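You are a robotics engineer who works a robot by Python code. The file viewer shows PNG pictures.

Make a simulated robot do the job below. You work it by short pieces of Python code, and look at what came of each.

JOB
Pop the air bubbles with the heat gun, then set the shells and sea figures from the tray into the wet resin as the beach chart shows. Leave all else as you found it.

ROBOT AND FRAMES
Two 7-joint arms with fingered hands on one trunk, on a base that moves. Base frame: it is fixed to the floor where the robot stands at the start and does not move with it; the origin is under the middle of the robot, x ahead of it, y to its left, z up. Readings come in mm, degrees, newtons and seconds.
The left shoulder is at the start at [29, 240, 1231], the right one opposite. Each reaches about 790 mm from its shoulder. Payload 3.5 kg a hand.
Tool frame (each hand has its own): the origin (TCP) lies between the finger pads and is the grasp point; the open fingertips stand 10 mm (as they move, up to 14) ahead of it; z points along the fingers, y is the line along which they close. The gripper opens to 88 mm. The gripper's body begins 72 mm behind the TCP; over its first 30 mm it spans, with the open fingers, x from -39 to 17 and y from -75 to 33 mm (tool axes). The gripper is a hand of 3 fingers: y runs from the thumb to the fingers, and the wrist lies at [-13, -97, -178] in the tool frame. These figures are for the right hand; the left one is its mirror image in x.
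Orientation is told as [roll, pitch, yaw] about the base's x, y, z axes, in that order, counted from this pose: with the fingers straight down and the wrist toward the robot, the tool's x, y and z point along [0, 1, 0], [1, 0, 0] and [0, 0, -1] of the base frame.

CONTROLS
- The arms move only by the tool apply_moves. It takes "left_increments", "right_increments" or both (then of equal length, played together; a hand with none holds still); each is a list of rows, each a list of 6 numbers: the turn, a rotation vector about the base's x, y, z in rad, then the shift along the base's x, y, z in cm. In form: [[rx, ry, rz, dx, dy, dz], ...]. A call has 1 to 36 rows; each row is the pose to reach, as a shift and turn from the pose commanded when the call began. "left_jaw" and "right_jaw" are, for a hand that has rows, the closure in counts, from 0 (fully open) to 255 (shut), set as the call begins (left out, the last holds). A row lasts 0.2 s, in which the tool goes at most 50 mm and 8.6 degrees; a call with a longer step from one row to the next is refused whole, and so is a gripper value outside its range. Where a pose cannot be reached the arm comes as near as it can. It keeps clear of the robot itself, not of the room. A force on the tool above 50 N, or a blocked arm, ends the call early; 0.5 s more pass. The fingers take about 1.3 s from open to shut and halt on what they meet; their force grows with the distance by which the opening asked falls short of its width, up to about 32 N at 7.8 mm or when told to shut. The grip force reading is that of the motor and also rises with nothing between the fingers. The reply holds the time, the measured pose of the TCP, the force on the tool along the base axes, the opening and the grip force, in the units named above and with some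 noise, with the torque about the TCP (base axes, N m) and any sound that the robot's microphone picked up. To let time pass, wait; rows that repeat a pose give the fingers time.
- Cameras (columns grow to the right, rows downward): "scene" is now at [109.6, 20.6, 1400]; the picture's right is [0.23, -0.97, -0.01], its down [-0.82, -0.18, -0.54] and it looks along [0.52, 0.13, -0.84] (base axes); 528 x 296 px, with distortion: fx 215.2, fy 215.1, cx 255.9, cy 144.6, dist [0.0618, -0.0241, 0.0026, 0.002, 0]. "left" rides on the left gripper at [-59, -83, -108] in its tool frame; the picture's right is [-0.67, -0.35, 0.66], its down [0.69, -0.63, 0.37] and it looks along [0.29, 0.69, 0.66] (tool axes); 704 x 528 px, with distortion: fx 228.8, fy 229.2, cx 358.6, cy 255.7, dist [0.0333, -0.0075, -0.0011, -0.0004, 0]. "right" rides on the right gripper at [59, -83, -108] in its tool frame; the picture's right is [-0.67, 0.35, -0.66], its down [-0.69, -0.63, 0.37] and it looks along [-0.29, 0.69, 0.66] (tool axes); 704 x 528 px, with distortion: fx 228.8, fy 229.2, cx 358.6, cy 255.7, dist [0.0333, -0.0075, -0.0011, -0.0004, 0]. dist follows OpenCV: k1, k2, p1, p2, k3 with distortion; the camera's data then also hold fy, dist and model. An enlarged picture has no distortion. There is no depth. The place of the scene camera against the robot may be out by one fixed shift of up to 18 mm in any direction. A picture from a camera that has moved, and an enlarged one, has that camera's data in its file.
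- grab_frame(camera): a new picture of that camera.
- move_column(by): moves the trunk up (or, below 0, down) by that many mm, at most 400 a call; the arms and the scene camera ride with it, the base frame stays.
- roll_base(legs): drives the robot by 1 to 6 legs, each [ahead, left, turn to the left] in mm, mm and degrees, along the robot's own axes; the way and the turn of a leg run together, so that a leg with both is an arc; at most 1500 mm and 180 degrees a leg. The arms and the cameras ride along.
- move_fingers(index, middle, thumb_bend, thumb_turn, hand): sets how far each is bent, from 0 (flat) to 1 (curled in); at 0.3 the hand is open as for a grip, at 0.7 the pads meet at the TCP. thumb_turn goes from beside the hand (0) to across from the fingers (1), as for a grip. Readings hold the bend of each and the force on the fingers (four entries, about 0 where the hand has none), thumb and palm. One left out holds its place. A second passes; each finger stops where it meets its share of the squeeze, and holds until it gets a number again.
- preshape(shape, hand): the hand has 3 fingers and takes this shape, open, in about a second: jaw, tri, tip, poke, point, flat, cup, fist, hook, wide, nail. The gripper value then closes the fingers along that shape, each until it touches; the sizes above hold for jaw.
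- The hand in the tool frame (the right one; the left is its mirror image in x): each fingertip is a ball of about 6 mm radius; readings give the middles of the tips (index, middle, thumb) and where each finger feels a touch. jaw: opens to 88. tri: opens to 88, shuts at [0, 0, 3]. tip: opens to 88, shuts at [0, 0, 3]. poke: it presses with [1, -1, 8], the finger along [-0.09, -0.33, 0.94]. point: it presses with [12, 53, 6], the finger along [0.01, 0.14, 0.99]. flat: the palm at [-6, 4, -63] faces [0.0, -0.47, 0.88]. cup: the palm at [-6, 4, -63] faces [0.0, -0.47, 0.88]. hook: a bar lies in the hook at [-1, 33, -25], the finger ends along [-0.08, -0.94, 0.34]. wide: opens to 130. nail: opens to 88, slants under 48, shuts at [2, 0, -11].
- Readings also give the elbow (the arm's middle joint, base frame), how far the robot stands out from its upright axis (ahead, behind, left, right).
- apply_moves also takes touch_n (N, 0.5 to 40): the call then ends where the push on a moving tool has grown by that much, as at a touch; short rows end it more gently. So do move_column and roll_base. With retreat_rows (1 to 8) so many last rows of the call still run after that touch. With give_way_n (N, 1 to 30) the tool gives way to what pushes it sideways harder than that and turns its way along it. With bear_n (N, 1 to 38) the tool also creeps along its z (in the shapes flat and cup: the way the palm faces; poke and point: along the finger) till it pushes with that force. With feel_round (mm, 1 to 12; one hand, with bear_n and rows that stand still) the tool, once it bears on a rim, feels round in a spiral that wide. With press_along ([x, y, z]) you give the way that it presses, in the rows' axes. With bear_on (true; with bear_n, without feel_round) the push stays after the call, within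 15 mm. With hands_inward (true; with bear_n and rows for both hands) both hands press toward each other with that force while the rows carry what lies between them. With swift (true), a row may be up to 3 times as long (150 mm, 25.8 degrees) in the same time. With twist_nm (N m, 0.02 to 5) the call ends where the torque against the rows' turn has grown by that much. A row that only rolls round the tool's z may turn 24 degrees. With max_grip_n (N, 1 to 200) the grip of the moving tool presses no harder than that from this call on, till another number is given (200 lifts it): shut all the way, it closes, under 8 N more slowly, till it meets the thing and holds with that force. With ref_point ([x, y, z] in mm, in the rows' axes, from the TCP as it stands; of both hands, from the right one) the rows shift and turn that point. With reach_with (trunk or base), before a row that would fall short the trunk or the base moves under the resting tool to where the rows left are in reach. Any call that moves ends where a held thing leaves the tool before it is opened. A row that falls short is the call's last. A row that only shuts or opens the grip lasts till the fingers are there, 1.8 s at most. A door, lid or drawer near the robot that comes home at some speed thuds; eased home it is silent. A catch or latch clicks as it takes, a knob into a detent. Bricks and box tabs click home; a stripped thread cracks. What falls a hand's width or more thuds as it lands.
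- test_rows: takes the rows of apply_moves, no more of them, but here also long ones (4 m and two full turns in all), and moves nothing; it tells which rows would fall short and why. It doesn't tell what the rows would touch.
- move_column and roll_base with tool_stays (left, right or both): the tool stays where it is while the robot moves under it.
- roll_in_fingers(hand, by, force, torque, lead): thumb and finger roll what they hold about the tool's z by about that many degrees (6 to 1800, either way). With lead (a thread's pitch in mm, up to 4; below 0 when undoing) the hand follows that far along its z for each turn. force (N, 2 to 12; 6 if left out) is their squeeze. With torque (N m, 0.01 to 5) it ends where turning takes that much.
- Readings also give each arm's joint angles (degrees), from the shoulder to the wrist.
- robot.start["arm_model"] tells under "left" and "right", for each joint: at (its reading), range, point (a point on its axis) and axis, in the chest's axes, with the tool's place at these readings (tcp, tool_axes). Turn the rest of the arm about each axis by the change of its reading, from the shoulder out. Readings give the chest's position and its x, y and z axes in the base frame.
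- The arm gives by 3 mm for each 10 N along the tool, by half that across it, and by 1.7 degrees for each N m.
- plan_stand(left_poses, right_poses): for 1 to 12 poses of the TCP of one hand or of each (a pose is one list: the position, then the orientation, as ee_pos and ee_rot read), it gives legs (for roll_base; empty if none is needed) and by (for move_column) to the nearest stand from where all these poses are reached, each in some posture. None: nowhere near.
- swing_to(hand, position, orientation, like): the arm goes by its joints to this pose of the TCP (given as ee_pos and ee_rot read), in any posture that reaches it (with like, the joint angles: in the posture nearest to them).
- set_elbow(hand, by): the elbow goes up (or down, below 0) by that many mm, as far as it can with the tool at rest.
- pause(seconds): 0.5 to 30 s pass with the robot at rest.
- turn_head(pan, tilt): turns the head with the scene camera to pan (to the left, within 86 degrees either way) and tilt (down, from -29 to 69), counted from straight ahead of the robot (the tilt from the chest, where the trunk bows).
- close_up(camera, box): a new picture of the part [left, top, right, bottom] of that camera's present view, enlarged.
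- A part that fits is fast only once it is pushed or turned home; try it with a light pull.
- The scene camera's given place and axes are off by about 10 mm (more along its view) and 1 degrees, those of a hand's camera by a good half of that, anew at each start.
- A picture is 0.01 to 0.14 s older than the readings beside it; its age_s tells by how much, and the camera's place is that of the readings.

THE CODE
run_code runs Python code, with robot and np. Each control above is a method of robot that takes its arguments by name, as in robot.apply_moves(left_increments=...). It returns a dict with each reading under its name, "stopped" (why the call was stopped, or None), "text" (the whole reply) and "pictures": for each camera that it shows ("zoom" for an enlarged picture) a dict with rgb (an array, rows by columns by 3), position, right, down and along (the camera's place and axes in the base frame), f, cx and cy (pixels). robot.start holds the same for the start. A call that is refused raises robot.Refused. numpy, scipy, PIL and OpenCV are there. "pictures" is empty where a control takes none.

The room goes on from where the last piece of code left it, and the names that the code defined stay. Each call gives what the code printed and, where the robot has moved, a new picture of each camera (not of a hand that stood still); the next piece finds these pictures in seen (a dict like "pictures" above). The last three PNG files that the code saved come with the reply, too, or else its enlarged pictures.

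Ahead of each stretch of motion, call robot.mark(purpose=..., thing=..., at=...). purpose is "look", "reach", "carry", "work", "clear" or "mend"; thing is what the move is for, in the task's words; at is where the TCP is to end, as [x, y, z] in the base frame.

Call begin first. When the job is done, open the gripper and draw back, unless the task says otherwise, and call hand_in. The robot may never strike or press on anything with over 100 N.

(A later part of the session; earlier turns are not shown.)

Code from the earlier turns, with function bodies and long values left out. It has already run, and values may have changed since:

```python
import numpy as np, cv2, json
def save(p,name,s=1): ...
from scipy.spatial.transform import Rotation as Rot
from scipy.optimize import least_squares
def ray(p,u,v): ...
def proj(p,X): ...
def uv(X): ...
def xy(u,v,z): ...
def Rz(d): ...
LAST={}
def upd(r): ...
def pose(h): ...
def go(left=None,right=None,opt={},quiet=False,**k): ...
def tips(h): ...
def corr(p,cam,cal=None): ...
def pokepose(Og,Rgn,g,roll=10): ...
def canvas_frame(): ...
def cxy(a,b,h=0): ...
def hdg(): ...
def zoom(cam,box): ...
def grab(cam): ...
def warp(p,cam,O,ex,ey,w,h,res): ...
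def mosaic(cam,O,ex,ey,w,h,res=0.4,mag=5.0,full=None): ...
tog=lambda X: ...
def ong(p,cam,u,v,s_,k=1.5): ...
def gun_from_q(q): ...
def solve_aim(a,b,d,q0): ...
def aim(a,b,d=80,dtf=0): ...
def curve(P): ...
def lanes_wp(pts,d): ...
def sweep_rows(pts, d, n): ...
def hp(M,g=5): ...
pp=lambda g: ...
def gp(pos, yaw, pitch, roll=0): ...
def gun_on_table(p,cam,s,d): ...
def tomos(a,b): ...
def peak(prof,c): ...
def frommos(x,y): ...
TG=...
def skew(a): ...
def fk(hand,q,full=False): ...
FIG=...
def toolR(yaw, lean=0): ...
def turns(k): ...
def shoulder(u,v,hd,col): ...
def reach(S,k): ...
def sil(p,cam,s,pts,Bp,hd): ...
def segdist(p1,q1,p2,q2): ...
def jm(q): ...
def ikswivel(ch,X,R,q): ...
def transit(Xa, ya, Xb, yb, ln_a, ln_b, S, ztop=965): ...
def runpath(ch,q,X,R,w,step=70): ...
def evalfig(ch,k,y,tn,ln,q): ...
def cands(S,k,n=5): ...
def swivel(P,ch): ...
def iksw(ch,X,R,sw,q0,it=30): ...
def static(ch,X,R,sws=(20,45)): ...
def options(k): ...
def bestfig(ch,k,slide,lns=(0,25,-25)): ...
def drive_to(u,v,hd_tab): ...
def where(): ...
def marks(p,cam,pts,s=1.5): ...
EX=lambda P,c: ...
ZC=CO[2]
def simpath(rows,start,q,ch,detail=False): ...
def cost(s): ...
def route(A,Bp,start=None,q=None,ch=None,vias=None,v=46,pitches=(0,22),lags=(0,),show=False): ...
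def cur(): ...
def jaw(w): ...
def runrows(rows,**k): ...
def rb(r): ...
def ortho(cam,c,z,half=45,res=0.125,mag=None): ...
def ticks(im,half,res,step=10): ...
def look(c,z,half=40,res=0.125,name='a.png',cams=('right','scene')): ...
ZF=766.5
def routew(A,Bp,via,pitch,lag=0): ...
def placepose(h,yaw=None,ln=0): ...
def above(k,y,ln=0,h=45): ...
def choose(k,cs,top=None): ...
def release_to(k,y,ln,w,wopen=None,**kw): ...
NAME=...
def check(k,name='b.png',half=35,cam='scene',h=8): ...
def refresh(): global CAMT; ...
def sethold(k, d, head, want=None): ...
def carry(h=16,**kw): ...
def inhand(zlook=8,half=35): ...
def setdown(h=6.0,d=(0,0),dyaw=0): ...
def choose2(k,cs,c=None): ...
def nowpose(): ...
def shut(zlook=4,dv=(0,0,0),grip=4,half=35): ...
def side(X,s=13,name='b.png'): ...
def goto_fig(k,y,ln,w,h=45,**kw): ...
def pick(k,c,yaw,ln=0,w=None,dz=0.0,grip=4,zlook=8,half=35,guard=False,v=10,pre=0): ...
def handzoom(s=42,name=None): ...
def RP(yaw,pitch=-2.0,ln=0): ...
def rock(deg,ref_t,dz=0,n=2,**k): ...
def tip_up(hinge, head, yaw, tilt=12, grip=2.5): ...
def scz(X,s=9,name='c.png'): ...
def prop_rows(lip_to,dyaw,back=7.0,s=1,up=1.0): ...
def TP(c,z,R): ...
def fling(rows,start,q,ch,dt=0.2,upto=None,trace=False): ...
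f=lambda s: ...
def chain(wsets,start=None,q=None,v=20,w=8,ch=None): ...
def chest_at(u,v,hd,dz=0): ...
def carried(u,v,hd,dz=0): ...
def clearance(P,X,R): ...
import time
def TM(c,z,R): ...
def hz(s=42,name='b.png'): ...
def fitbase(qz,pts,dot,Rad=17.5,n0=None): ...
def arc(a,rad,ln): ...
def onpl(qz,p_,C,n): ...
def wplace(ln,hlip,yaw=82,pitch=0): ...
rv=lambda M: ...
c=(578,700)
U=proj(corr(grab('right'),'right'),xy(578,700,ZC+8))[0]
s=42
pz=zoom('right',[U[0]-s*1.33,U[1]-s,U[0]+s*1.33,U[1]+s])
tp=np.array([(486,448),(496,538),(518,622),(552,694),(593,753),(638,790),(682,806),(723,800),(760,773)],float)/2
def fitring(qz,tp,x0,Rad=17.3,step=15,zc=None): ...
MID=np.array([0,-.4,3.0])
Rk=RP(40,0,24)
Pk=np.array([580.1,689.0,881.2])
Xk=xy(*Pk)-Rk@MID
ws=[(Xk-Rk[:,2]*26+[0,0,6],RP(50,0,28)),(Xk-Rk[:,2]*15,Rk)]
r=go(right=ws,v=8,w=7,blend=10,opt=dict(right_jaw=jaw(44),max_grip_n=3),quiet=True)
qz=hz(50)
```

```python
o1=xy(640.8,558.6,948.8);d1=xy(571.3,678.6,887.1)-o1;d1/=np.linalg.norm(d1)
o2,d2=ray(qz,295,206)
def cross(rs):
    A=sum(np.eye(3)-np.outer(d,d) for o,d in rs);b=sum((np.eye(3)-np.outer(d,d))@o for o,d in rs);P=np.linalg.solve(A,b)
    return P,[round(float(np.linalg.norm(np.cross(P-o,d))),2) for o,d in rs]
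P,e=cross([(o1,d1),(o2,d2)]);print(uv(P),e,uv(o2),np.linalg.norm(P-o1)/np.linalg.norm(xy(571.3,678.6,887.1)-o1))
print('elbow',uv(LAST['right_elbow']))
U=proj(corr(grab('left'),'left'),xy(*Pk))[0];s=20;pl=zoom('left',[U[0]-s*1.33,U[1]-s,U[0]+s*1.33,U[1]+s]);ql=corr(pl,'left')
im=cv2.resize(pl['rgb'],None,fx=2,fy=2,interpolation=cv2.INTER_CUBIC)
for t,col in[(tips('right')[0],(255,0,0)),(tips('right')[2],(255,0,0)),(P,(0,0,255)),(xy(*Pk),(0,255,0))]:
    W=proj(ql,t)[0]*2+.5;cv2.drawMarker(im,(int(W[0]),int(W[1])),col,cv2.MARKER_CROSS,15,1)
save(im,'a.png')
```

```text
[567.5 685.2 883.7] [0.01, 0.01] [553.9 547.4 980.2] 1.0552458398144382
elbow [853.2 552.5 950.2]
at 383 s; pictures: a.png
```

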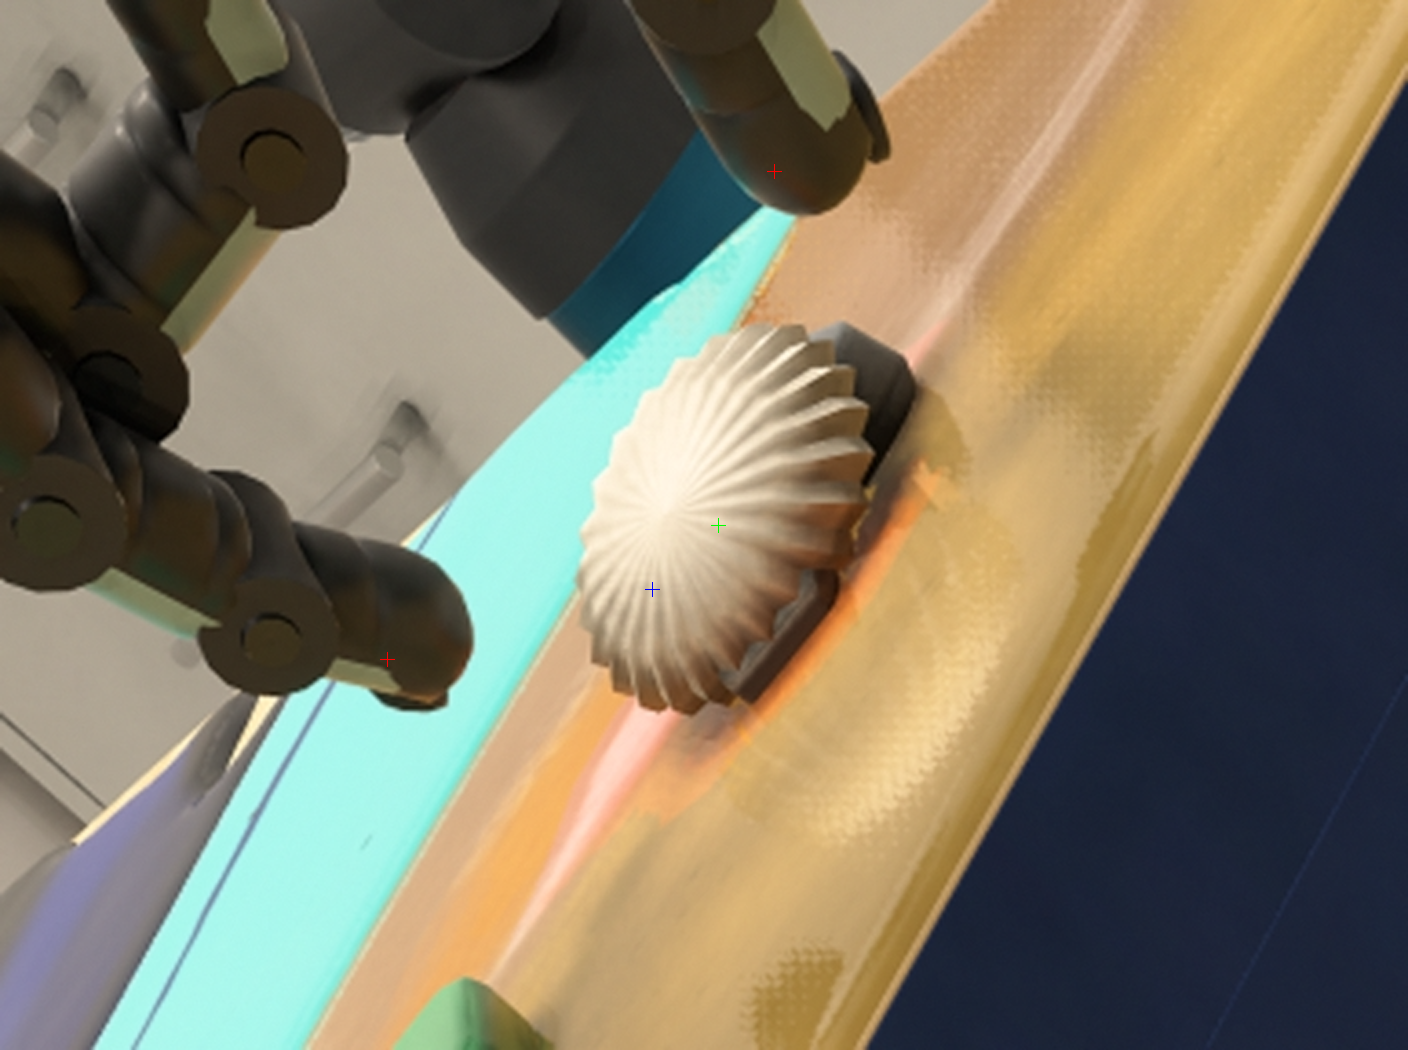

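```python
Pk=np.array([578.6,690.8,880.2]);Xk=xy(*Pk)-Rk@MID
r=go(right=[(Xk-Rk[:,2]*7,Rk),(Xk,Rk)],v=5,w=7,blend=4,ramp=2,quiet=True);rb(r)
print([uv(t).round(1) for t in tips('right')],uv(LAST['right_elbow']))
look(Pk[:2],Pk[2],half=40,cams=('right',));side(xy(*Pk),16,'c.png');qz=hz(42)
```

```text
t 385.2 None tcp [578.8 690.3 884. ] yaw,lean [40.  23.7] F [-0.1, 0.7, -1.2] w 41.9 g 0.0 q [45, 6, -41, 97, 35, -125, 71] ff [0.0, 0.1, 0.1, 0.0, 0.0, 0.0] tips [0.4, 27.0, 2.9] [0.3, -28.1, 2.8]
[array([562.1, 711.5, 881.3]), array([573.6, 682.1, 923.2]), array([597.5, 669.3, 881.2])] [866.4 557.6 948.8]
at 385 s; pictures: scene, right, a.png, c.png, b.png
```

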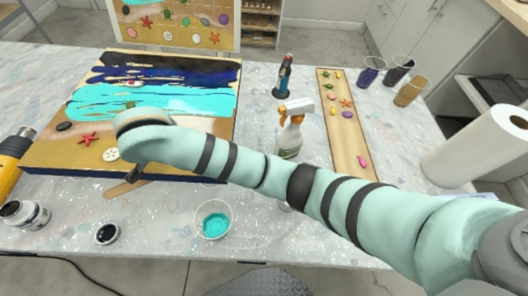

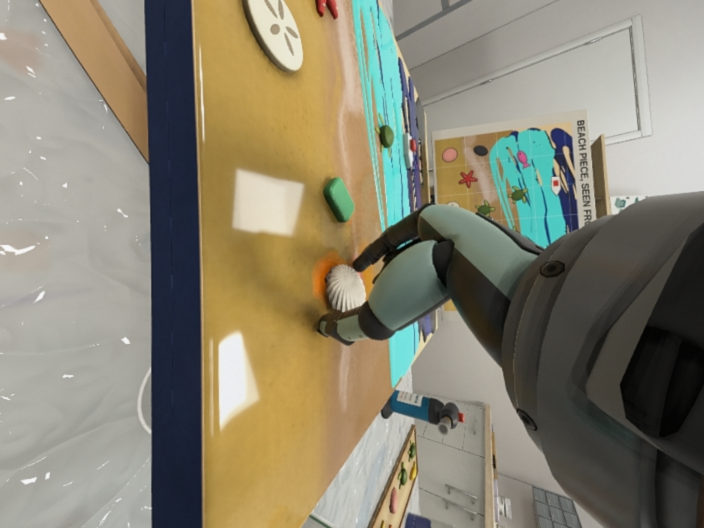

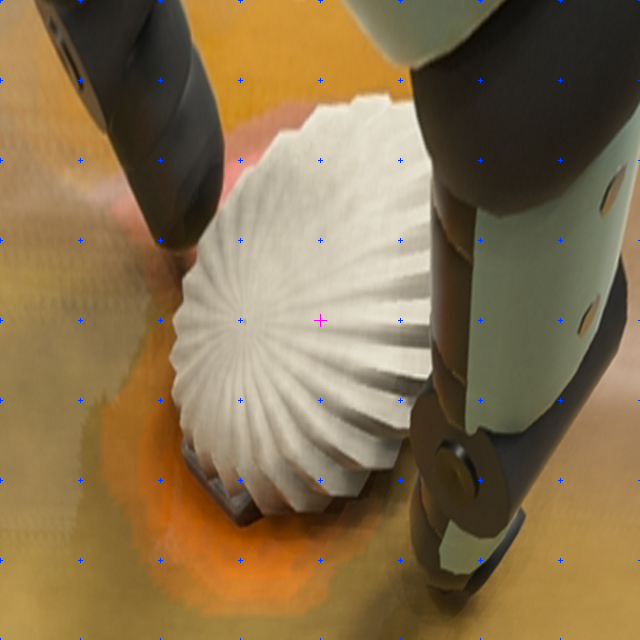

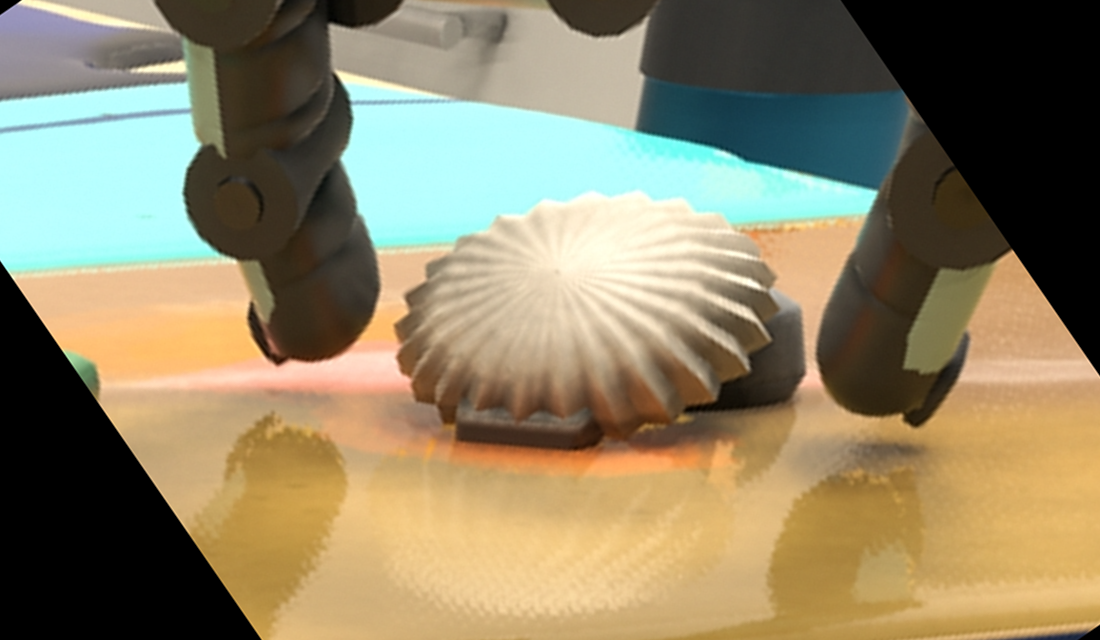

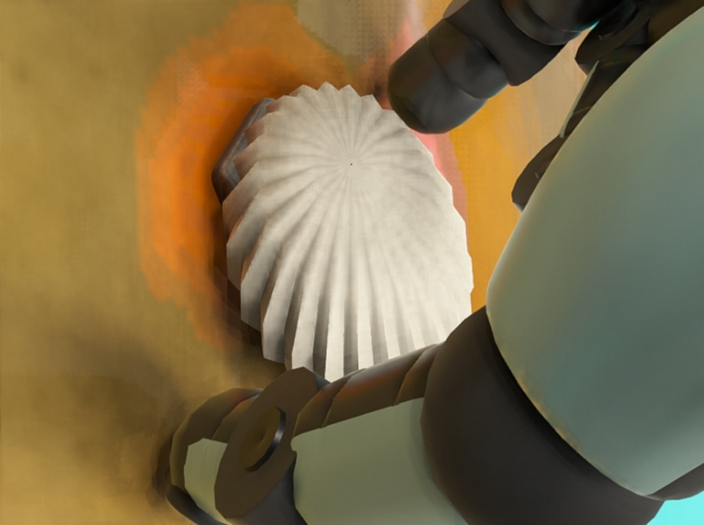

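```python
r=upd(robot.apply_moves(right_increments=[[0,0,0,*map(float,xy(-.7,1.2,1.0)/10)]]*2,right_jaw=255,max_grip_n=3));rb(r)
if min(r['right_finger forces'][0],r['right_finger forces'][4])<1.2: r=upd(robot.pause(seconds=0.5));rb(r)
print([uv(t).round(1) for t in tips('right')]);side(xy(*Pk),16,'c.png');qz=hz(42)
```

```text
t 386.1 None tcp [578.  691.4 884.8] yaw,lean [40.  23.7] F [0.4, -0.2, 1.0] w 28.5 g 2.6 q [45, 6, -41, 96, 35, -125, 71] ff [1.6, 0.0, 0.1, 0.0, 1.3, 0.0] tips [-0.6, 20.4, 4.3] [0.2, -22.6, 2.7] right_touch: [[-0.2, 16.5, 4.8], -, [-0.2, -18.1, 4.3]]
[array([566.7, 708.5, 881.2]), array([572.8, 683.2, 924. ]), array([593.3, 674.7, 882.1])]
at 386 s; pictures: scene, right, c.png, b.png
```

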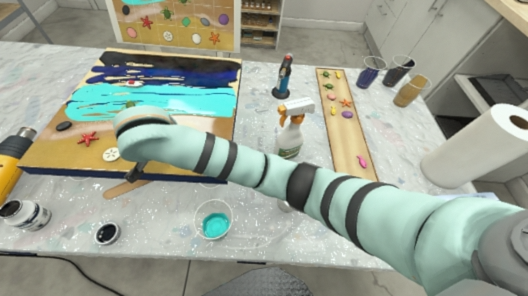

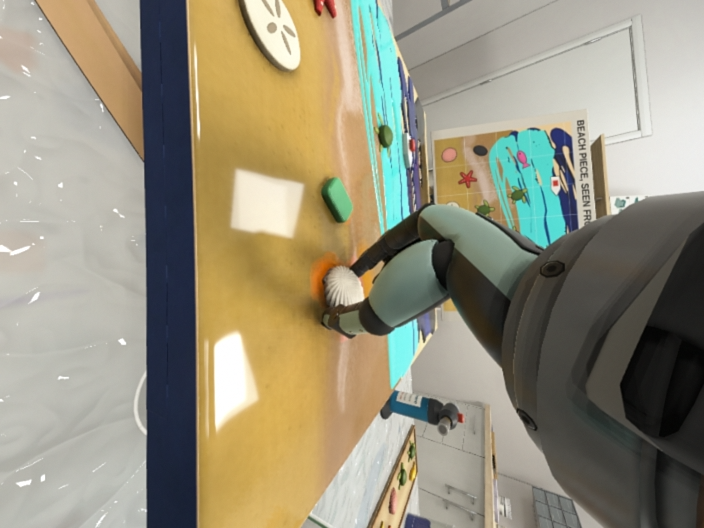

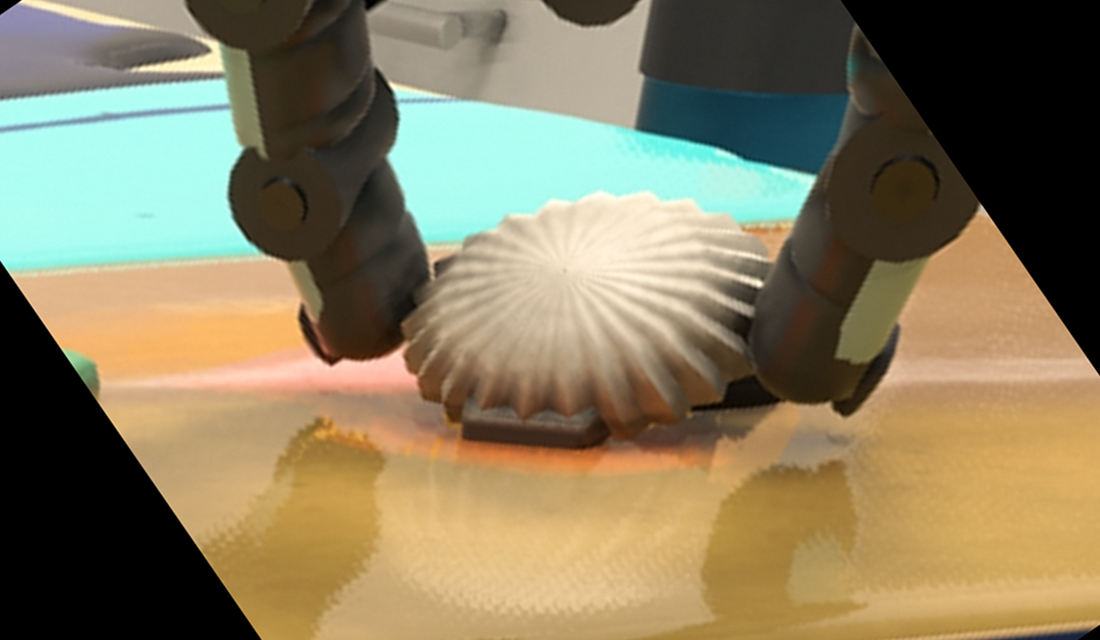

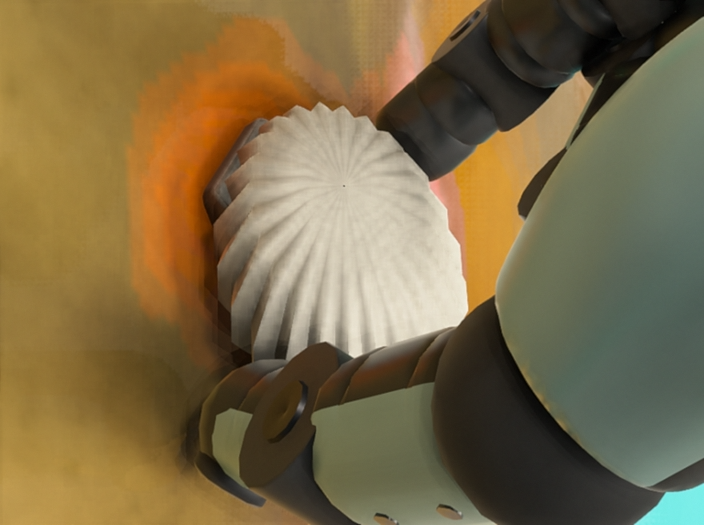

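```python
X,R=pose('right');REF=np.array([0,-1,6.]);Rp=RP(88.4,0,6);Xp=cxy(*TG['white'][:2],7.0)-Rp@REF
robot.mark(purpose='carry',thing='white shell',at=[float(x) for x in Xp])
ws=[(X+xy(-1,-1,9),R),(X+xy(-12,-20,10),RP(52,0,18)),(Xp+[0,0,7],Rp),(Xp+[0,0,3],Rp)]
r=go(right=ws,v=6,w=4.5,blend=8,ramp=3,quiet=True);rb(r)
X,R=pose('right');print(uv(X+R@REF));side(X,16,'c.png');qz=hz(42);check('white','a.png',cam='right',h=12);pass
```

```text
t 389.8 None tcp [545.9 636.6 884.1] yaw,lean [88.3  6. ] F [-0.4, -0.2, -0.2] w 29.7 g 2.9 q [48, 21, -42, 101, 67, -89, 26] ff [3.3, 0.0, 0.0, 0.1, 3.3, 0.1] tips [-0.6, 20.4, 4.3] [-0.2, -21.6, 1.4] right_touch: [[1.1, 17.7, 4.8], -, [0.8, -17.7, 3.4]]
[546.9 637.2 878.1]
at 390 s; pictures: scene, right, c.png, b.png, a.png
```

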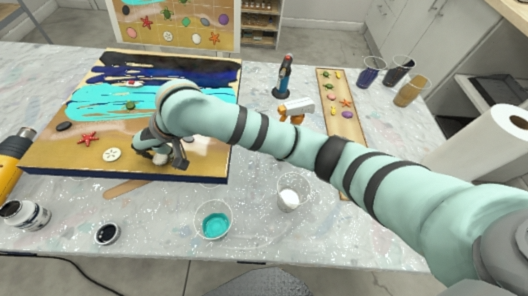

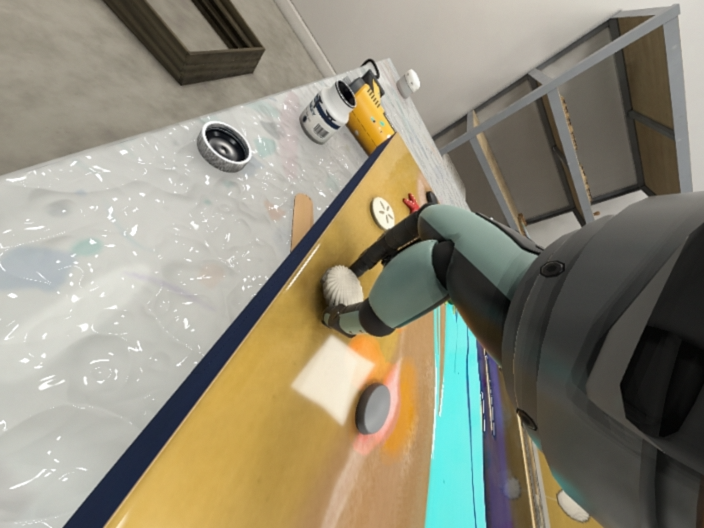

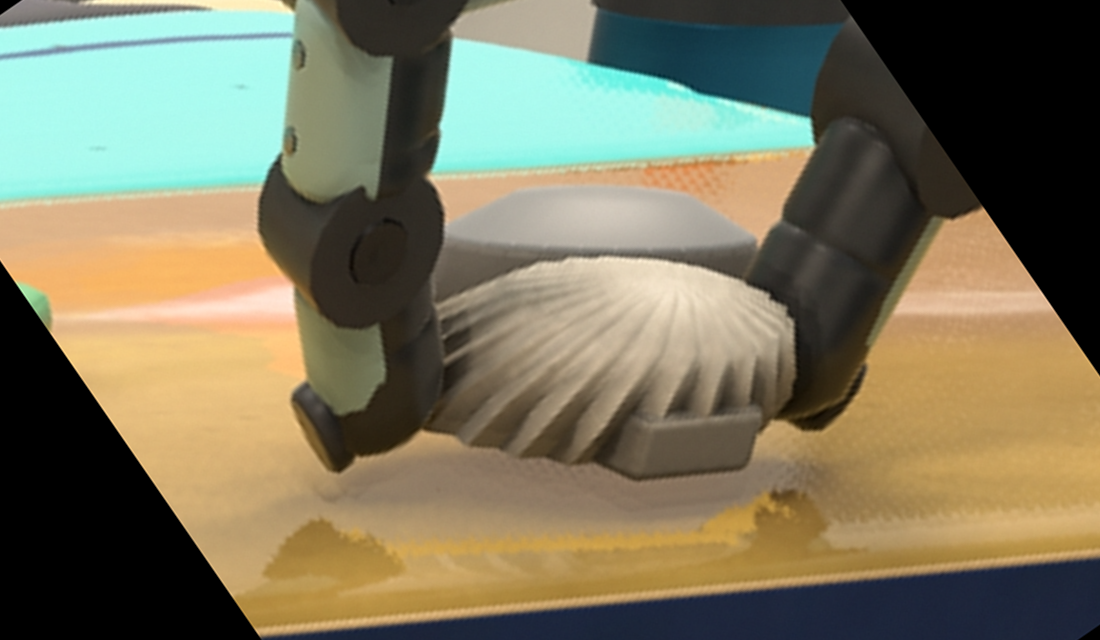

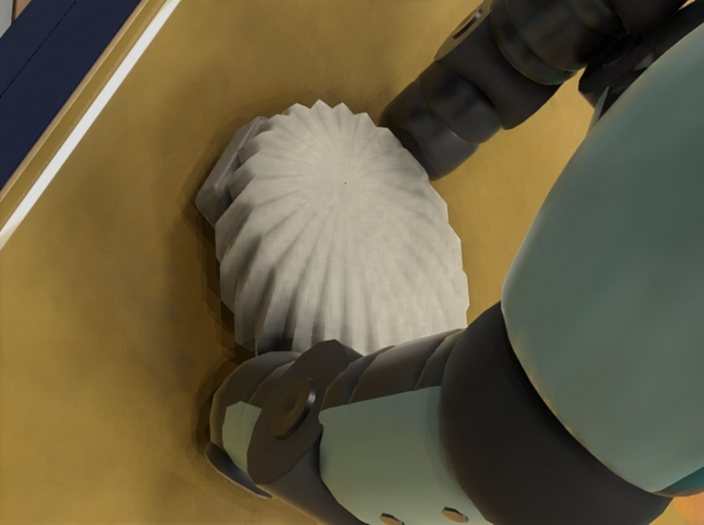

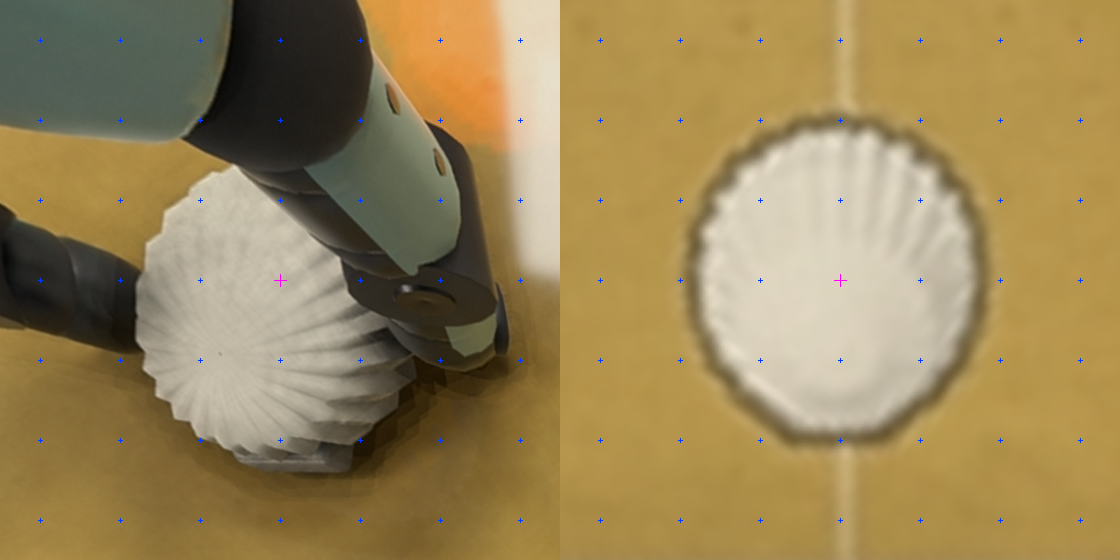

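```python
X,R=pose('right')
r=go(right=[(X+xy(1.8,2.2,-1.8),R)],v=3,ramp=1.5,quiet=True);rb(r)
robot.mark(purpose='clear',thing='white shell',at=[float(x) for x in X+[0,0,40]])
r=upd(robot.apply_moves(right_increments=[[0.]*6],right_jaw=jaw(44)));rb(r)
side(X,16,'c.png');a=check('white',None,cam='right',h=4);b=check('grey',None,cam='scene',h=6);save(np.vstack([a,b]),'a.png')
```

```text
t 390.9 None tcp [550.6 640.2 882.9] yaw,lean [88.3  6.1] F [0.1, -0.2, 0.0] w 29.7 g 2.9 q [48, 21, -42, 101, 67, -89, 25] ff [3.2, 0.0, 0.0, 0.0, 3.3, 0.0] tips [-0.6, 20.4, 4.3] [-0.2, -21.6, 1.4] right_touch: [[0.6, 16.5, 4.8], -, [-0.1, -17.9, 4.0]]
t 392.1 None tcp [550.6 640.2 882.9] yaw,lean [88.3  6.1] F [-0.7, -0.2, -0.3] w 43.5 g 0.1 q [48, 21, -42, 101, 67, -89, 25] ff [0.1, 0.0, 0.0, 0.0, 0.0, 0.0] tips [0.5, 28.2, 3.8] [0.3, -28.4, 3.1]
at 392 s; pictures: scene, right, c.png, a.png
```

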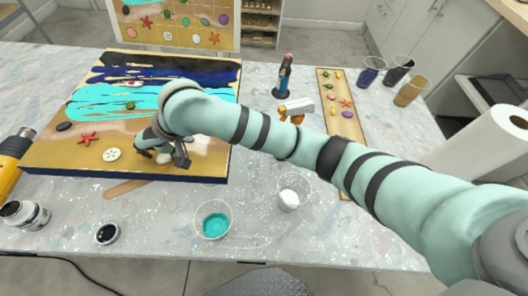

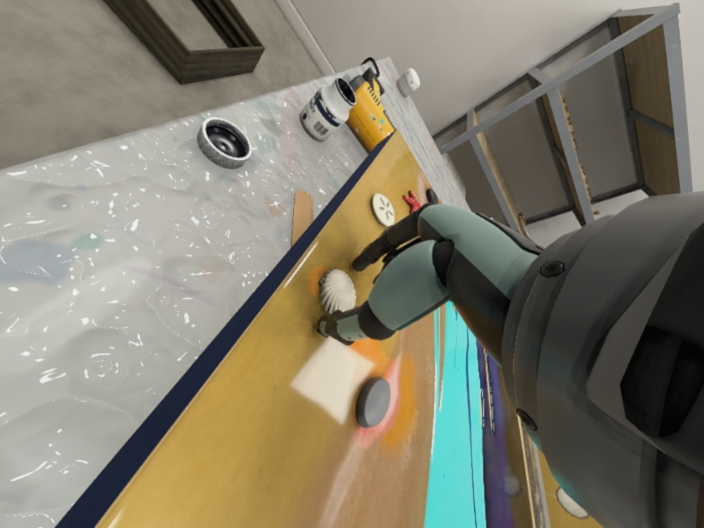

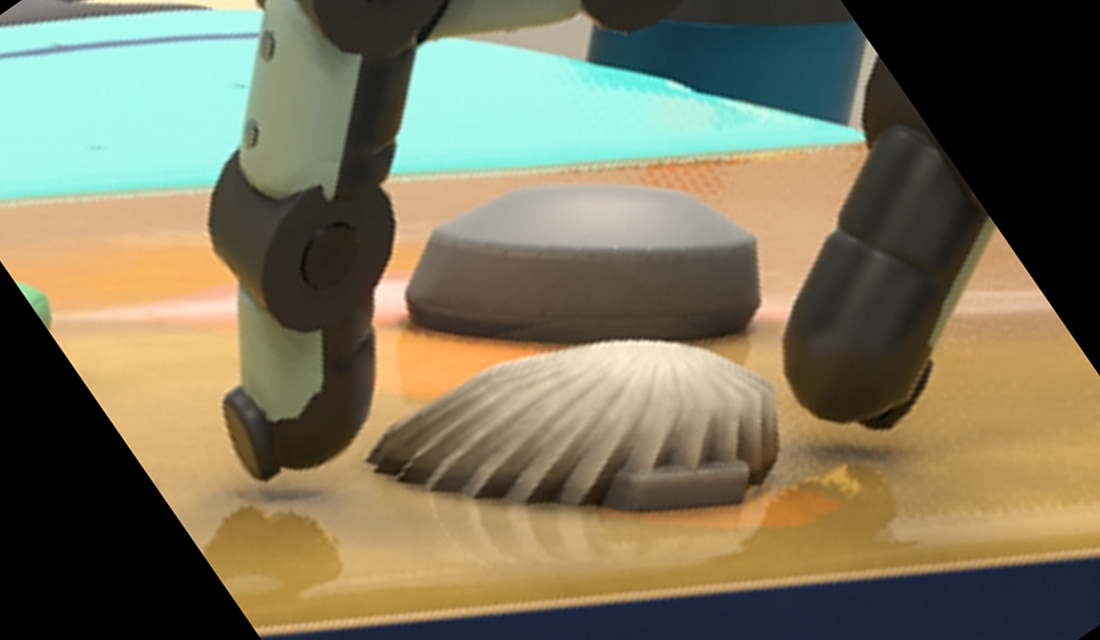

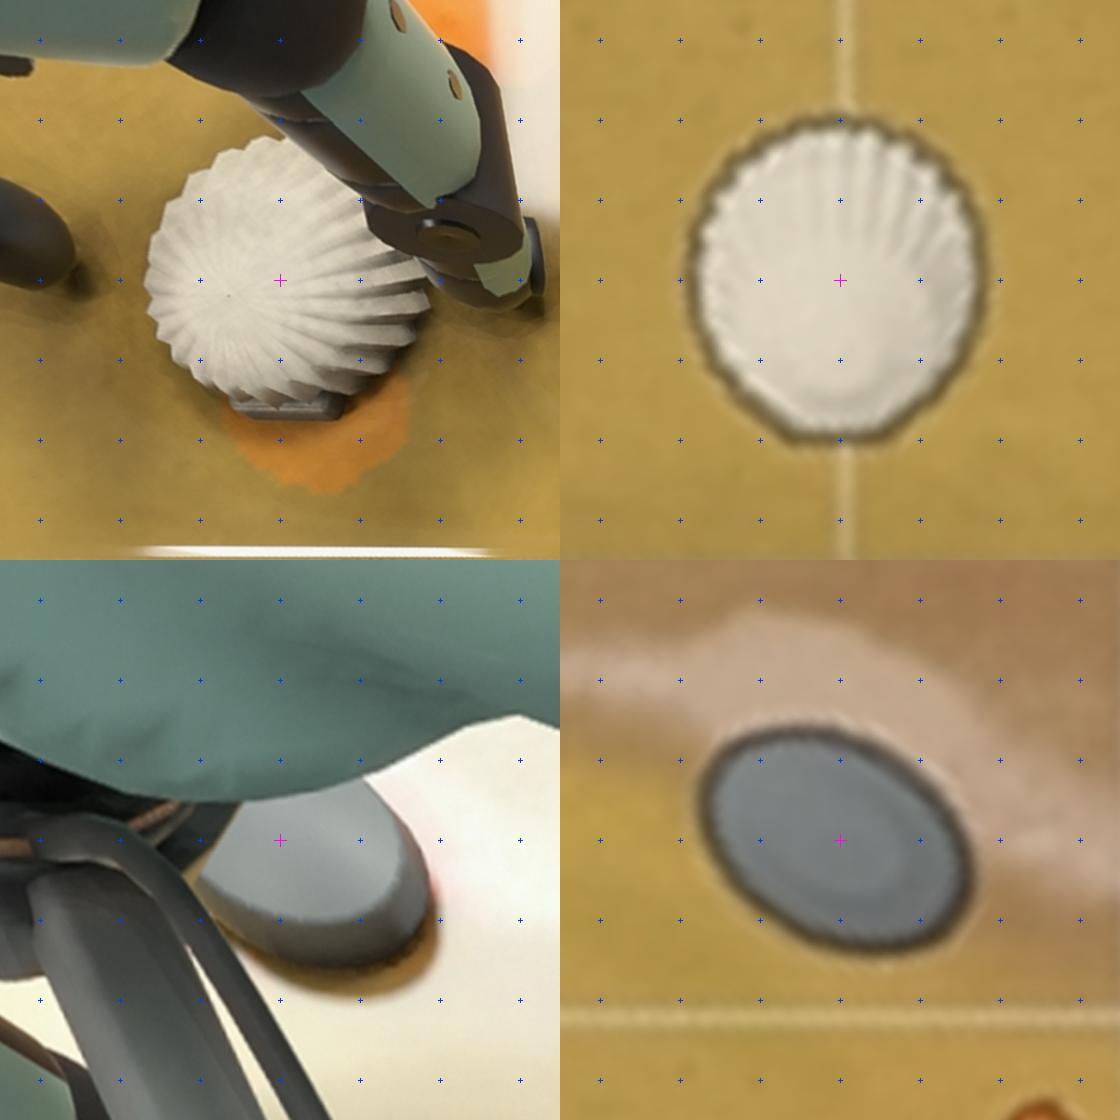

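```python
FIG['pink']=(1040.5,1015.0,80)
def stp(ch,c,z,yaw,lns=(0,20,-20)):
    best=None
    for ln in lns:
        s=static(ch,xy(c[0],c[1],z),toolR(yaw,ln),sws=(20,45))
        if best is None or s[0]-abs(ln)*.2>best[0]-abs(best[-1])*.2: best=(*s,ln)
    return best
PL={'pfish':('pfish',18),'yb':('yf1',-19),'ya':('yf2',0),'t1':('tB',24),'t2R':('tC',-50),'t2L':('tC',50),'ostar':('ostar',81),'ostar2':('ostar',45),'pink':('pink',115),'purple':('purple',25)}
t0=time.time()
for st in[(776,231,26.6),(776,231,45),(700,230,35),(700,230,50),(618,230,20),(618,230,35),(618,230,50),(540,230,20),(540,230,35)]:
    ch=chest_at(*st);o=[]
    for k,(tg,y) in PL.items():
        s=stp(ch,uv(cxy(*TG[tg][:2])),882,y,lns=(0,20,-20));o.append('%s:%d(%d)'%(k,s[0],s[-1]))
    print(st,' '.join(o))
print(time.time()-t0)
```

```text
(776, 231, 26.6) pfish:-92(-20) yb:59(0) ya:53(20) t1:59(20) t2R:-28(-20) t2L:59(0) ostar:48(0) ostar2:55(-20) pink:-56(20) purple:53(0)
(776, 231, 45) pfish:-17(-20) yb:59(20) ya:7(20) t1:46(20) t2R:-6(0) t2L:41(20) ostar:37(0) ostar2:35(-20) pink:59(20) purple:40(0)
(700, 230, 35) pfish:59(-20) yb:59(20) ya:14(0) t1:34(20) t2R:-35(20) t2L:52(20) ostar:44(0) ostar2:34(-20) pink:59(20) purple:40(0)
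(700, 230, 50) pfish:59(0) yb:28(0) ya:11(-20) t1:10(20) t2R:-170(-20) t2L:28(20) ostar:12(0) ostar2:-6(-20) pink:59(0) purple:17(-20)
(618, 230, 20) pfish:59(-20) yb:59(20) ya:43(20) t1:59(20) t2R:-6(-20) t2L:56(0) ostar:51(0) ostar2:51(-20) pink:57(0) purple:50(0)
(618, 230, 35) pfish:59(0) yb:35(20) ya:26(-20) t1:40(20) t2R:-96(-20) t2L:53(20) ostar:26(0) ostar2:20(-20) pink:59(0) purple:33(-20)
(618, 230, 50) pfish:59(0) yb:10(0) ya:22(-20) t1:26(20) t2R:-271(-20) t2L:38(20) ostar:29(-20) ostar2:-19(-20) pink:59(0) purple:14(-20)
(540, 230, 20) pfish:59(0) yb:59(0) ya:39(-20) t1:55(20) t2R:-21(-20) t2L:47(0) ostar:50(0) ostar2:45(-20) pink:59(0) purple:44(0)
(540, 230, 35) pfish:59(0) yb:46(0) ya:32(-20) t1:42(20) t2R:-159(-20) t2L:45(20) ostar:37(-20) ostar2:20(-20) pink:59(0) purple:33(-20)
5.195775270462036
at 392 s; pictures: none, as the robot has not moved
```

```python
JOBS={'yb':((1036,938),-101,'yf1',-19),'ya':((1088,1146),-90,'yf2',0),'t1':((1038,1149),52,'tB',24),'t2':((1041,1075),130,'tC',50),'t2R':((1041,1075),30,'tC',-50),
'ostar':((1090,986),54,'ostar',9),'ostar2':((1090,986),18,'ostar',45),'pink':((1040,985),80,'pink',115),'purple':((1040,985),80,'purple',25),'purpleL':((1084,929),105,None,0),'pfish':((1090,731),100,'pfish',18)}
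from functools import lru_cache
@lru_cache(None)
def sfe(st,c,z,y,ln): return static(chest_at(*st),xy(c[0],c[1],z),toolR(y,ln),sws=(20,45))[0]
t0=time.time()
for st in[(776,231,26.6),(700,230,25),(700,230,35),(660,230,28),(618,230,20),(618,230,30)]:
  for D in(200,260,320):
    o=[]
    for k,(c,y,tg,y2) in JOBS.items():
        b=max((round(min(sfe(st,(c[0],c[1]-(0 if k=='pfish' else D)),777,y,ln),sfe(st,tuple(uv(cxy(*TG[tg][:2]))[:2].round()),882,y2,ln) if tg else 99)),-abs(ln),ln) for ln in(0,20,-20))
        o.append('%s:%d(%d)'%(k,b[0],b[2]))
    print(st,D,' '.join(o))
print(time.time()-t0)
```

```text
(776, 231, 26.6) 200 yb:-12(-20) ya:12(-20) t1:59(20) t2:-12(20) t2R:-29(-20) ostar:25(0) ostar2:41(0) pink:-57(20) purple:52(0) purpleL:34(-20) pfish:-92(-20)
(776, 231, 26.6) 260 yb:-34(-20) ya:26(0) t1:59(20) t2:59(0) t2R:-29(-20) ostar:32(0) ostar2:45(0) pink:-57(20) purple:41(0) purpleL:27(0) pfish:-92(-20)
(776, 231, 26.6) 320 yb:-55(-20) ya:45(20) t1:53(0) t2:60(0) t2R:-29(-20) ostar:25(0) ostar2:36(0) pink:-57(20) purple:37(0) purpleL:9(-20) pfish:-92(-20)
(700, 230, 25) 200 yb:18(-20) ya:19(-20) t1:59(20) t2:-43(20) t2R:-4(-20) ostar:24(0) ostar2:44(0) pink:47(20) purple:49(0) purpleL:29(-20) pfish:-38(-20)
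(700, 230, 25) 260 yb:21(-20) ya:28(0) t1:60(20) t2:51(20) t2R:-4(-20) ostar:24(0) ostar2:44(0) pink:28(20) purple:49(0) purpleL:27(0) pfish:-38(-20)
(700, 230, 25) 320 yb:23(-20) ya:40(20) t1:60(20) t2:43(0) t2R:-4(-20) ostar:24(0) ostar2:36(0) pink:14(20) purple:37(0) purpleL:4(0) pfish:-38(-20)
(700, 230, 35) 200 yb:6(-20) ya:13(-20) t1:35(20) t2:-27(20) t2R:-36(20) ostar:15(0) ostar2:24(0) pink:59(20) purple:41(0) purpleL:27(0) pfish:23(-20)
(700, 230, 35) 260 yb:19(0) ya:15(0) t1:35(20) t2:51(20) t2R:-36(20) ostar:15(0) ostar2:28(-20) pink:28(20) purple:41(0) purpleL:27(0) pfish:23(-20)
(700, 230, 35) 320 yb:31(0) ya:18(20) t1:35(20) t2:34(20) t2R:-36(20) ostar:15(0) ostar2:24(0) pink:14(20) purple:37(0) purpleL:4(0) pfish:23(-20)
(660, 230, 28) 200 yb:10(-20) ya:22(-20) t1:51(20) t2:-55(20) t2R:-29(20) ostar:19(0) ostar2:27(0) pink:60(0) purple:45(0) purpleL:27(0) pfish:-9(-20)
(660, 230, 28) 260 yb:22(0) ya:29(0) t1:51(20) t2:-7(20) t2R:-29(20) ostar:19(0) ostar2:29(-20) pink:60(0) purple:45(0) purpleL:27(0) pfish:-9(-20)
(660, 230, 28) 320 yb:32(0) ya:35(20) t1:51(20) t2:34(20) t2R:-29(20) ostar:19(0) ostar2:27(0) pink:37(0) purple:37(0) purpleL:4(0) pfish:-9(-20)
(618, 230, 20) 200 yb:18(-20) ya:-9(-20) t1:-20(20) t2:-88(20) t2R:-25(20) ostar:25(0) ostar2:34(0) pink:59(20) purple:50(0) purpleL:27(0) pfish:-25(0)
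(618, 230, 20) 260 yb:26(-20) ya:34(-20) t1:59(20) t2:-40(20) t2R:-6(-20) ostar:32(0) ostar2:34(0) pink:58(0) purple:50(0) purpleL:27(0) pfish:-25(0)
(618, 230, 20) 320 yb:29(0) ya:34(-20) t1:59(20) t2:35(20) t2R:-6(-20) ostar:25(0) ostar2:34(0) pink:37(0) purple:37(0) purpleL:4(0) pfish:-25(0)
(618, 230, 30) 200 yb:18(-20) ya:29(-20) t1:-3(20) t2:-73(20) t2R:-56(-20) ostar:10(0) ostar2:11(0) pink:60(0) purple:32(0) purpleL:27(0) pfish:20(0)
(618, 230, 30) 260 yb:25(0) ya:30(-20) t1:50(20) t2:-27(20) t2R:-56(-20) ostar:10(0) ostar2:28(-20) pink:60(0) purple:33(-20) purpleL:27(0) pfish:20(0)
(618, 230, 30) 320 yb:30(0) ya:30(20) t1:50(20) t2:38(0) t2R:-56(-20) ostar:10(0) ostar2:18(-20) pink:37(0) purple:33(-20) purpleL:4(0) pfish:20(0)
14.17833423614502
at 392 s; pictures: none, as the robot has not moved
```

```python
t0=time.time()
for st in[(640,232,30),(625,232,28),(650,232,32)]:
  for D in(280,300):
    o=[]
    for k,(c,y,tg,y2) in JOBS.items():
        if k in('t2R',):continue
        b=max((round(min(sfe(st,(c[0],c[1]-(0 if k=='pfish' else D)),777,y,ln),sfe(st,tuple(uv(cxy(*TG[tg][:2]))[:2].round()),882,y2,ln) if tg else 99)),-abs(ln),ln) for ln in(0,10,20,-10,-20))
        o.append('%s:%d(%d)'%(k,b[0],b[2]))
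    print(st,D,' '.join(o))
for st in[(640,232,30)]:
    for v_ in(620,520,420,330):
        print(v_,[(y,round(sfe(st,(1066,v_),777,y,0))) for y in(-90,-60,-30,0,30,60,90)])
print(time.time()-t0)
```

```text
(640, 232, 30) 280 yb:23(-10) ya:28(10) t1:45(20) t2:43(20) ostar:18(0) ostar2:32(-20) pink:54(0) purple:38(-10) purpleL:21(0) pfish:25(-10)
(640, 232, 30) 300 yb:23(0) ya:30(20) t1:45(20) t2:48(10) ostar:18(0) ostar2:31(-20) pink:45(0) purple:38(-10) purpleL:11(0) pfish:25(-10)
(625, 232, 28) 280 yb:27(-10) ya:29(-20) t1:51(20) t2:-9(20) ostar:18(10) ostar2:34(-20) pink:57(-10) purple:40(-10) purpleL:21(0) pfish:20(0)
(625, 232, 28) 300 yb:28(-10) ya:29(-20) t1:51(20) t2:52(10) ostar:18(10) ostar2:31(-20) pink:58(-10) purple:40(-10) purpleL:11(0) pfish:20(0)
(650, 232, 32) 280 yb:21(-10) ya:26(0) t1:40(20) t2:43(10) ostar:16(0) ostar2:29(-20) pink:54(0) purple:36(-10) purpleL:21(0) pfish:26(-10)
(650, 232, 32) 300 yb:24(0) ya:28(20) t1:40(20) t2:43(10) ostar:16(0) ostar2:29(-20) pink:45(0) purple:36(-10) purpleL:11(0) pfish:26(-10)
620 [(-90, 45), (-60, 36), (-30, 43), (0, 46), (30, 31), (60, 29), (90, 10)]
520 [(-90, 25), (-60, 26), (-30, 23), (0, 38), (30, 38), (60, 23), (90, 17)]
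420 [(-90, -27), (-60, -84), (-30, -24), (0, 18), (30, 29), (60, 57), (90, -107)]
330 [(-90, -76), (-60, -43), (-30, -5), (0, 24), (30, 12), (60, -44), (90, -200)]
12.361756086349487
at 392 s; pictures: none, as the robot has not moved
```

```python
X,R=pose('right')
r=go(right=[(X+[0,0,22],R),(X+xy(70,70,70),toolR(88,0))],v=22,w=6,blend=20,ramp=2,opt=dict(right_jaw=jaw(32)),quiet=True);rb(r)
robot.mark(purpose='reach',thing=NAME['pfish'],at=[float(x) for x in xy(1090,731,ZF+10.5)])
r=upd(robot.roll_base(legs=drive_to(642,232,30)));rb(r);print(where(),uv(LAST['left_ee_pos']))
choose('pfish',[(100,-82,0),(100,-82,-10),(95,-82,-10),(100,-82,-15),(100,-82,8)])
look((1090,731),ZF+6,half=40,cams=('scene',))
```

```text
t 394.0 None tcp [618.4 709.7 952.6] yaw,lean [88.4 -0.1] F [0.2, 0.8, 0.1] w 32.4 g 0.0 q [52, 35, -30, 102, 92, -96, 21] ff [0.0, 0.1, 0.1, 0.0, 0.0, 0.0] tips [0.6, 21.7, 2.3] [-0.3, -22.9, 1.3]
t 395.9 None tcp [457.7 701.5 953.8] yaw,lean [91.5  0.1] F [-0.1, -0.2, 0.1] w 32.4 g 0.0 q [52, 35, -30, 102, 92, -96, 21] ff [0.0, 0.0, 0.1, 0.0, 0.0, 0.0] tips [0.6, 21.7, 2.3] [-0.3, -22.9, 1.3]
(array([647., 235.]), 29.7) [ 61.8 205.3 858.6]
(100, 18, 0) 103 in {'err': 0.2, 'cl': (19, 'upper', 'sprayhead'), 'jm': (6, 5), 'dq': 8, 'sw': 51, 'j6': 96, 'n': 20} at 0 21 ('fore', 'towel') 
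      out {'err': 0.2, 'cl': (21, 'fore', 'towel'), 'jm': (20, 5), 'dq': 14, 'sw': 54, 'j6': 82, 'n': 24}
(100, 18, -10) 104 in {'err': 0.2, 'cl': (19, 'upper', 'sprayhead'), 'jm': (3, 5), 'dq': 10, 'sw': 53, 'j6': 96, 'n': 21} at 0 26 ('cam', 'towel') 
      out {'err': 0.1, 'cl': (23, 'upper', 'sprayhead'), 'jm': (11, 5), 'dq': 11, 'sw': 47, 'j6': 79, 'n': 24}
(95, 13, -10) 104 in {'err': 0.2, 'cl': (19, 'upper', 'sprayhead'), 'jm': (8, 5), 'dq': 9, 'sw': 76, 'j6': 96, 'n': 21} at 0 28 ('fore', 'towel') 
      out {'err': 0.1, 'cl': (28, 'fore', 'towel'), 'jm': (10, 5), 'dq': 12, 'sw': 59, 'j6': 77, 'n': 24}
(100, 18, -15) 122 in {'err': 0.3, 'cl': (19, 'upper', 'sprayhead'), 'jm': (4, 5), 'dq': 11, 'sw': 78, 'j6': 96, 'n': 21} at 0 27 ('cam', 'towel') 
      out {'err': 0.2, 'cl': (27, 'cam', 'towel'), 'jm': (6, 5), 'dq': 11, 'sw': 57, 'j6': 73, 'n': 24}
(100, 18, 8) 107 in {'err': 0.2, 'cl': (16, 'fore', 'towel'), 'jm': (11, 5), 'dq': 7, 'sw': 44, 'j6': 96, 'n': 20} at 0 13 ('fore', 'towel') 
      out {'err': 0.3, 'cl': (13, 'fore', 'towel'), 'jm': (13, 4), 'dq': 18, 'sw': 46, 'j6': 82, 'n': 24}
at 396 s; pictures: scene, right, left, a.png
```

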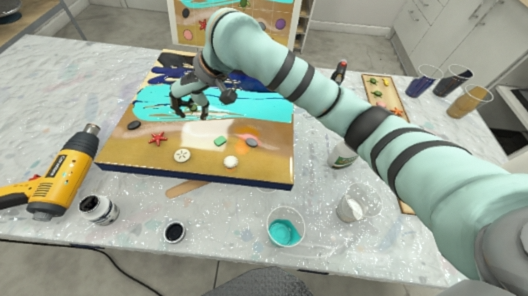

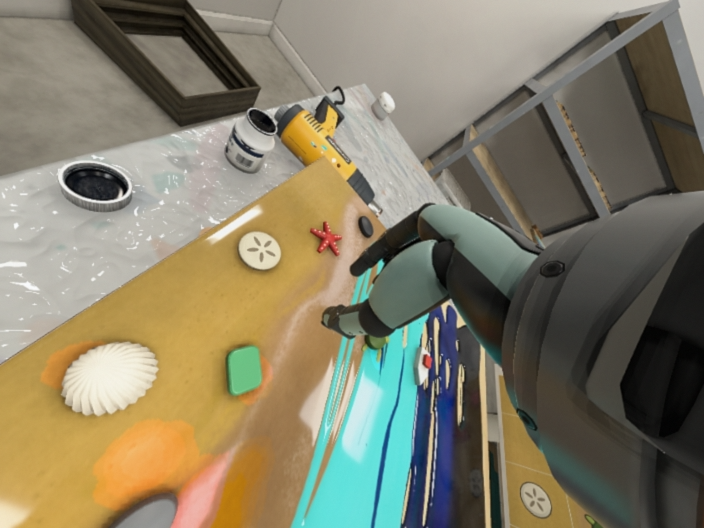

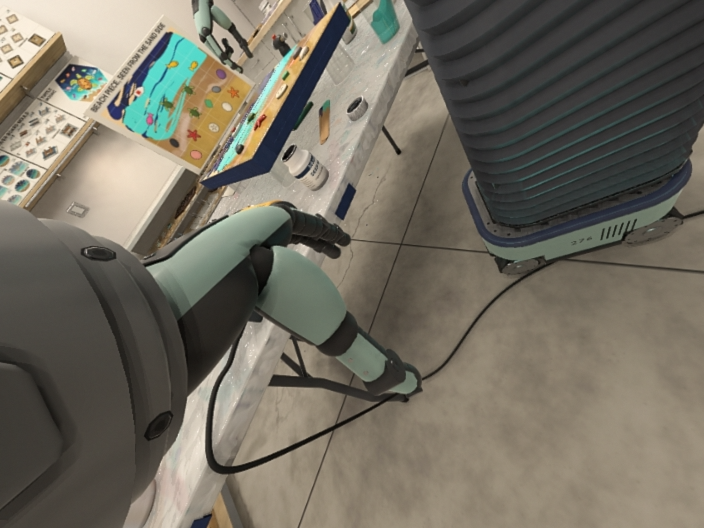

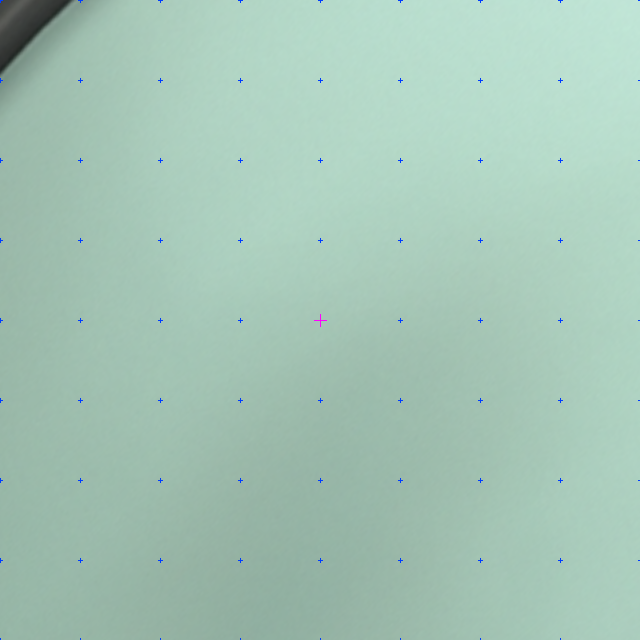

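```python
print(uv(LAST['right_elbow']))
r=goto_fig('pfish',100,0,30,h=40)
look((1090,731),ZF+6,half=40);qz=hz(70)
```

```text
[ 813.5  660.1 1018.5]
53 {'err': np.float64(0.2), 'cl': (19, 'upper', 'sprayhead'), 'jm': (7, 5), 'dq': 8, 'sw': 50, 'j6': 96, 'n': 20} ((850, 820, 1035, 940), 0, 0.6)
t 400.5 None tcp [1090.5  729.2  806.4] yaw,lean [100.1  -0.1] F [0.3, 0.5, -0.9] w 30.4 g 0.0 q [-4, 52, 43, 57, 131, -141, -61] ff [0.0, 0.0, 0.0, 0.1, 0.0, 0.0] tips [-0.5, 20.8, 2.7] [0.1, -21.7, 1.2]
at 400 s; pictures: scene, right, a.png, b.png
```

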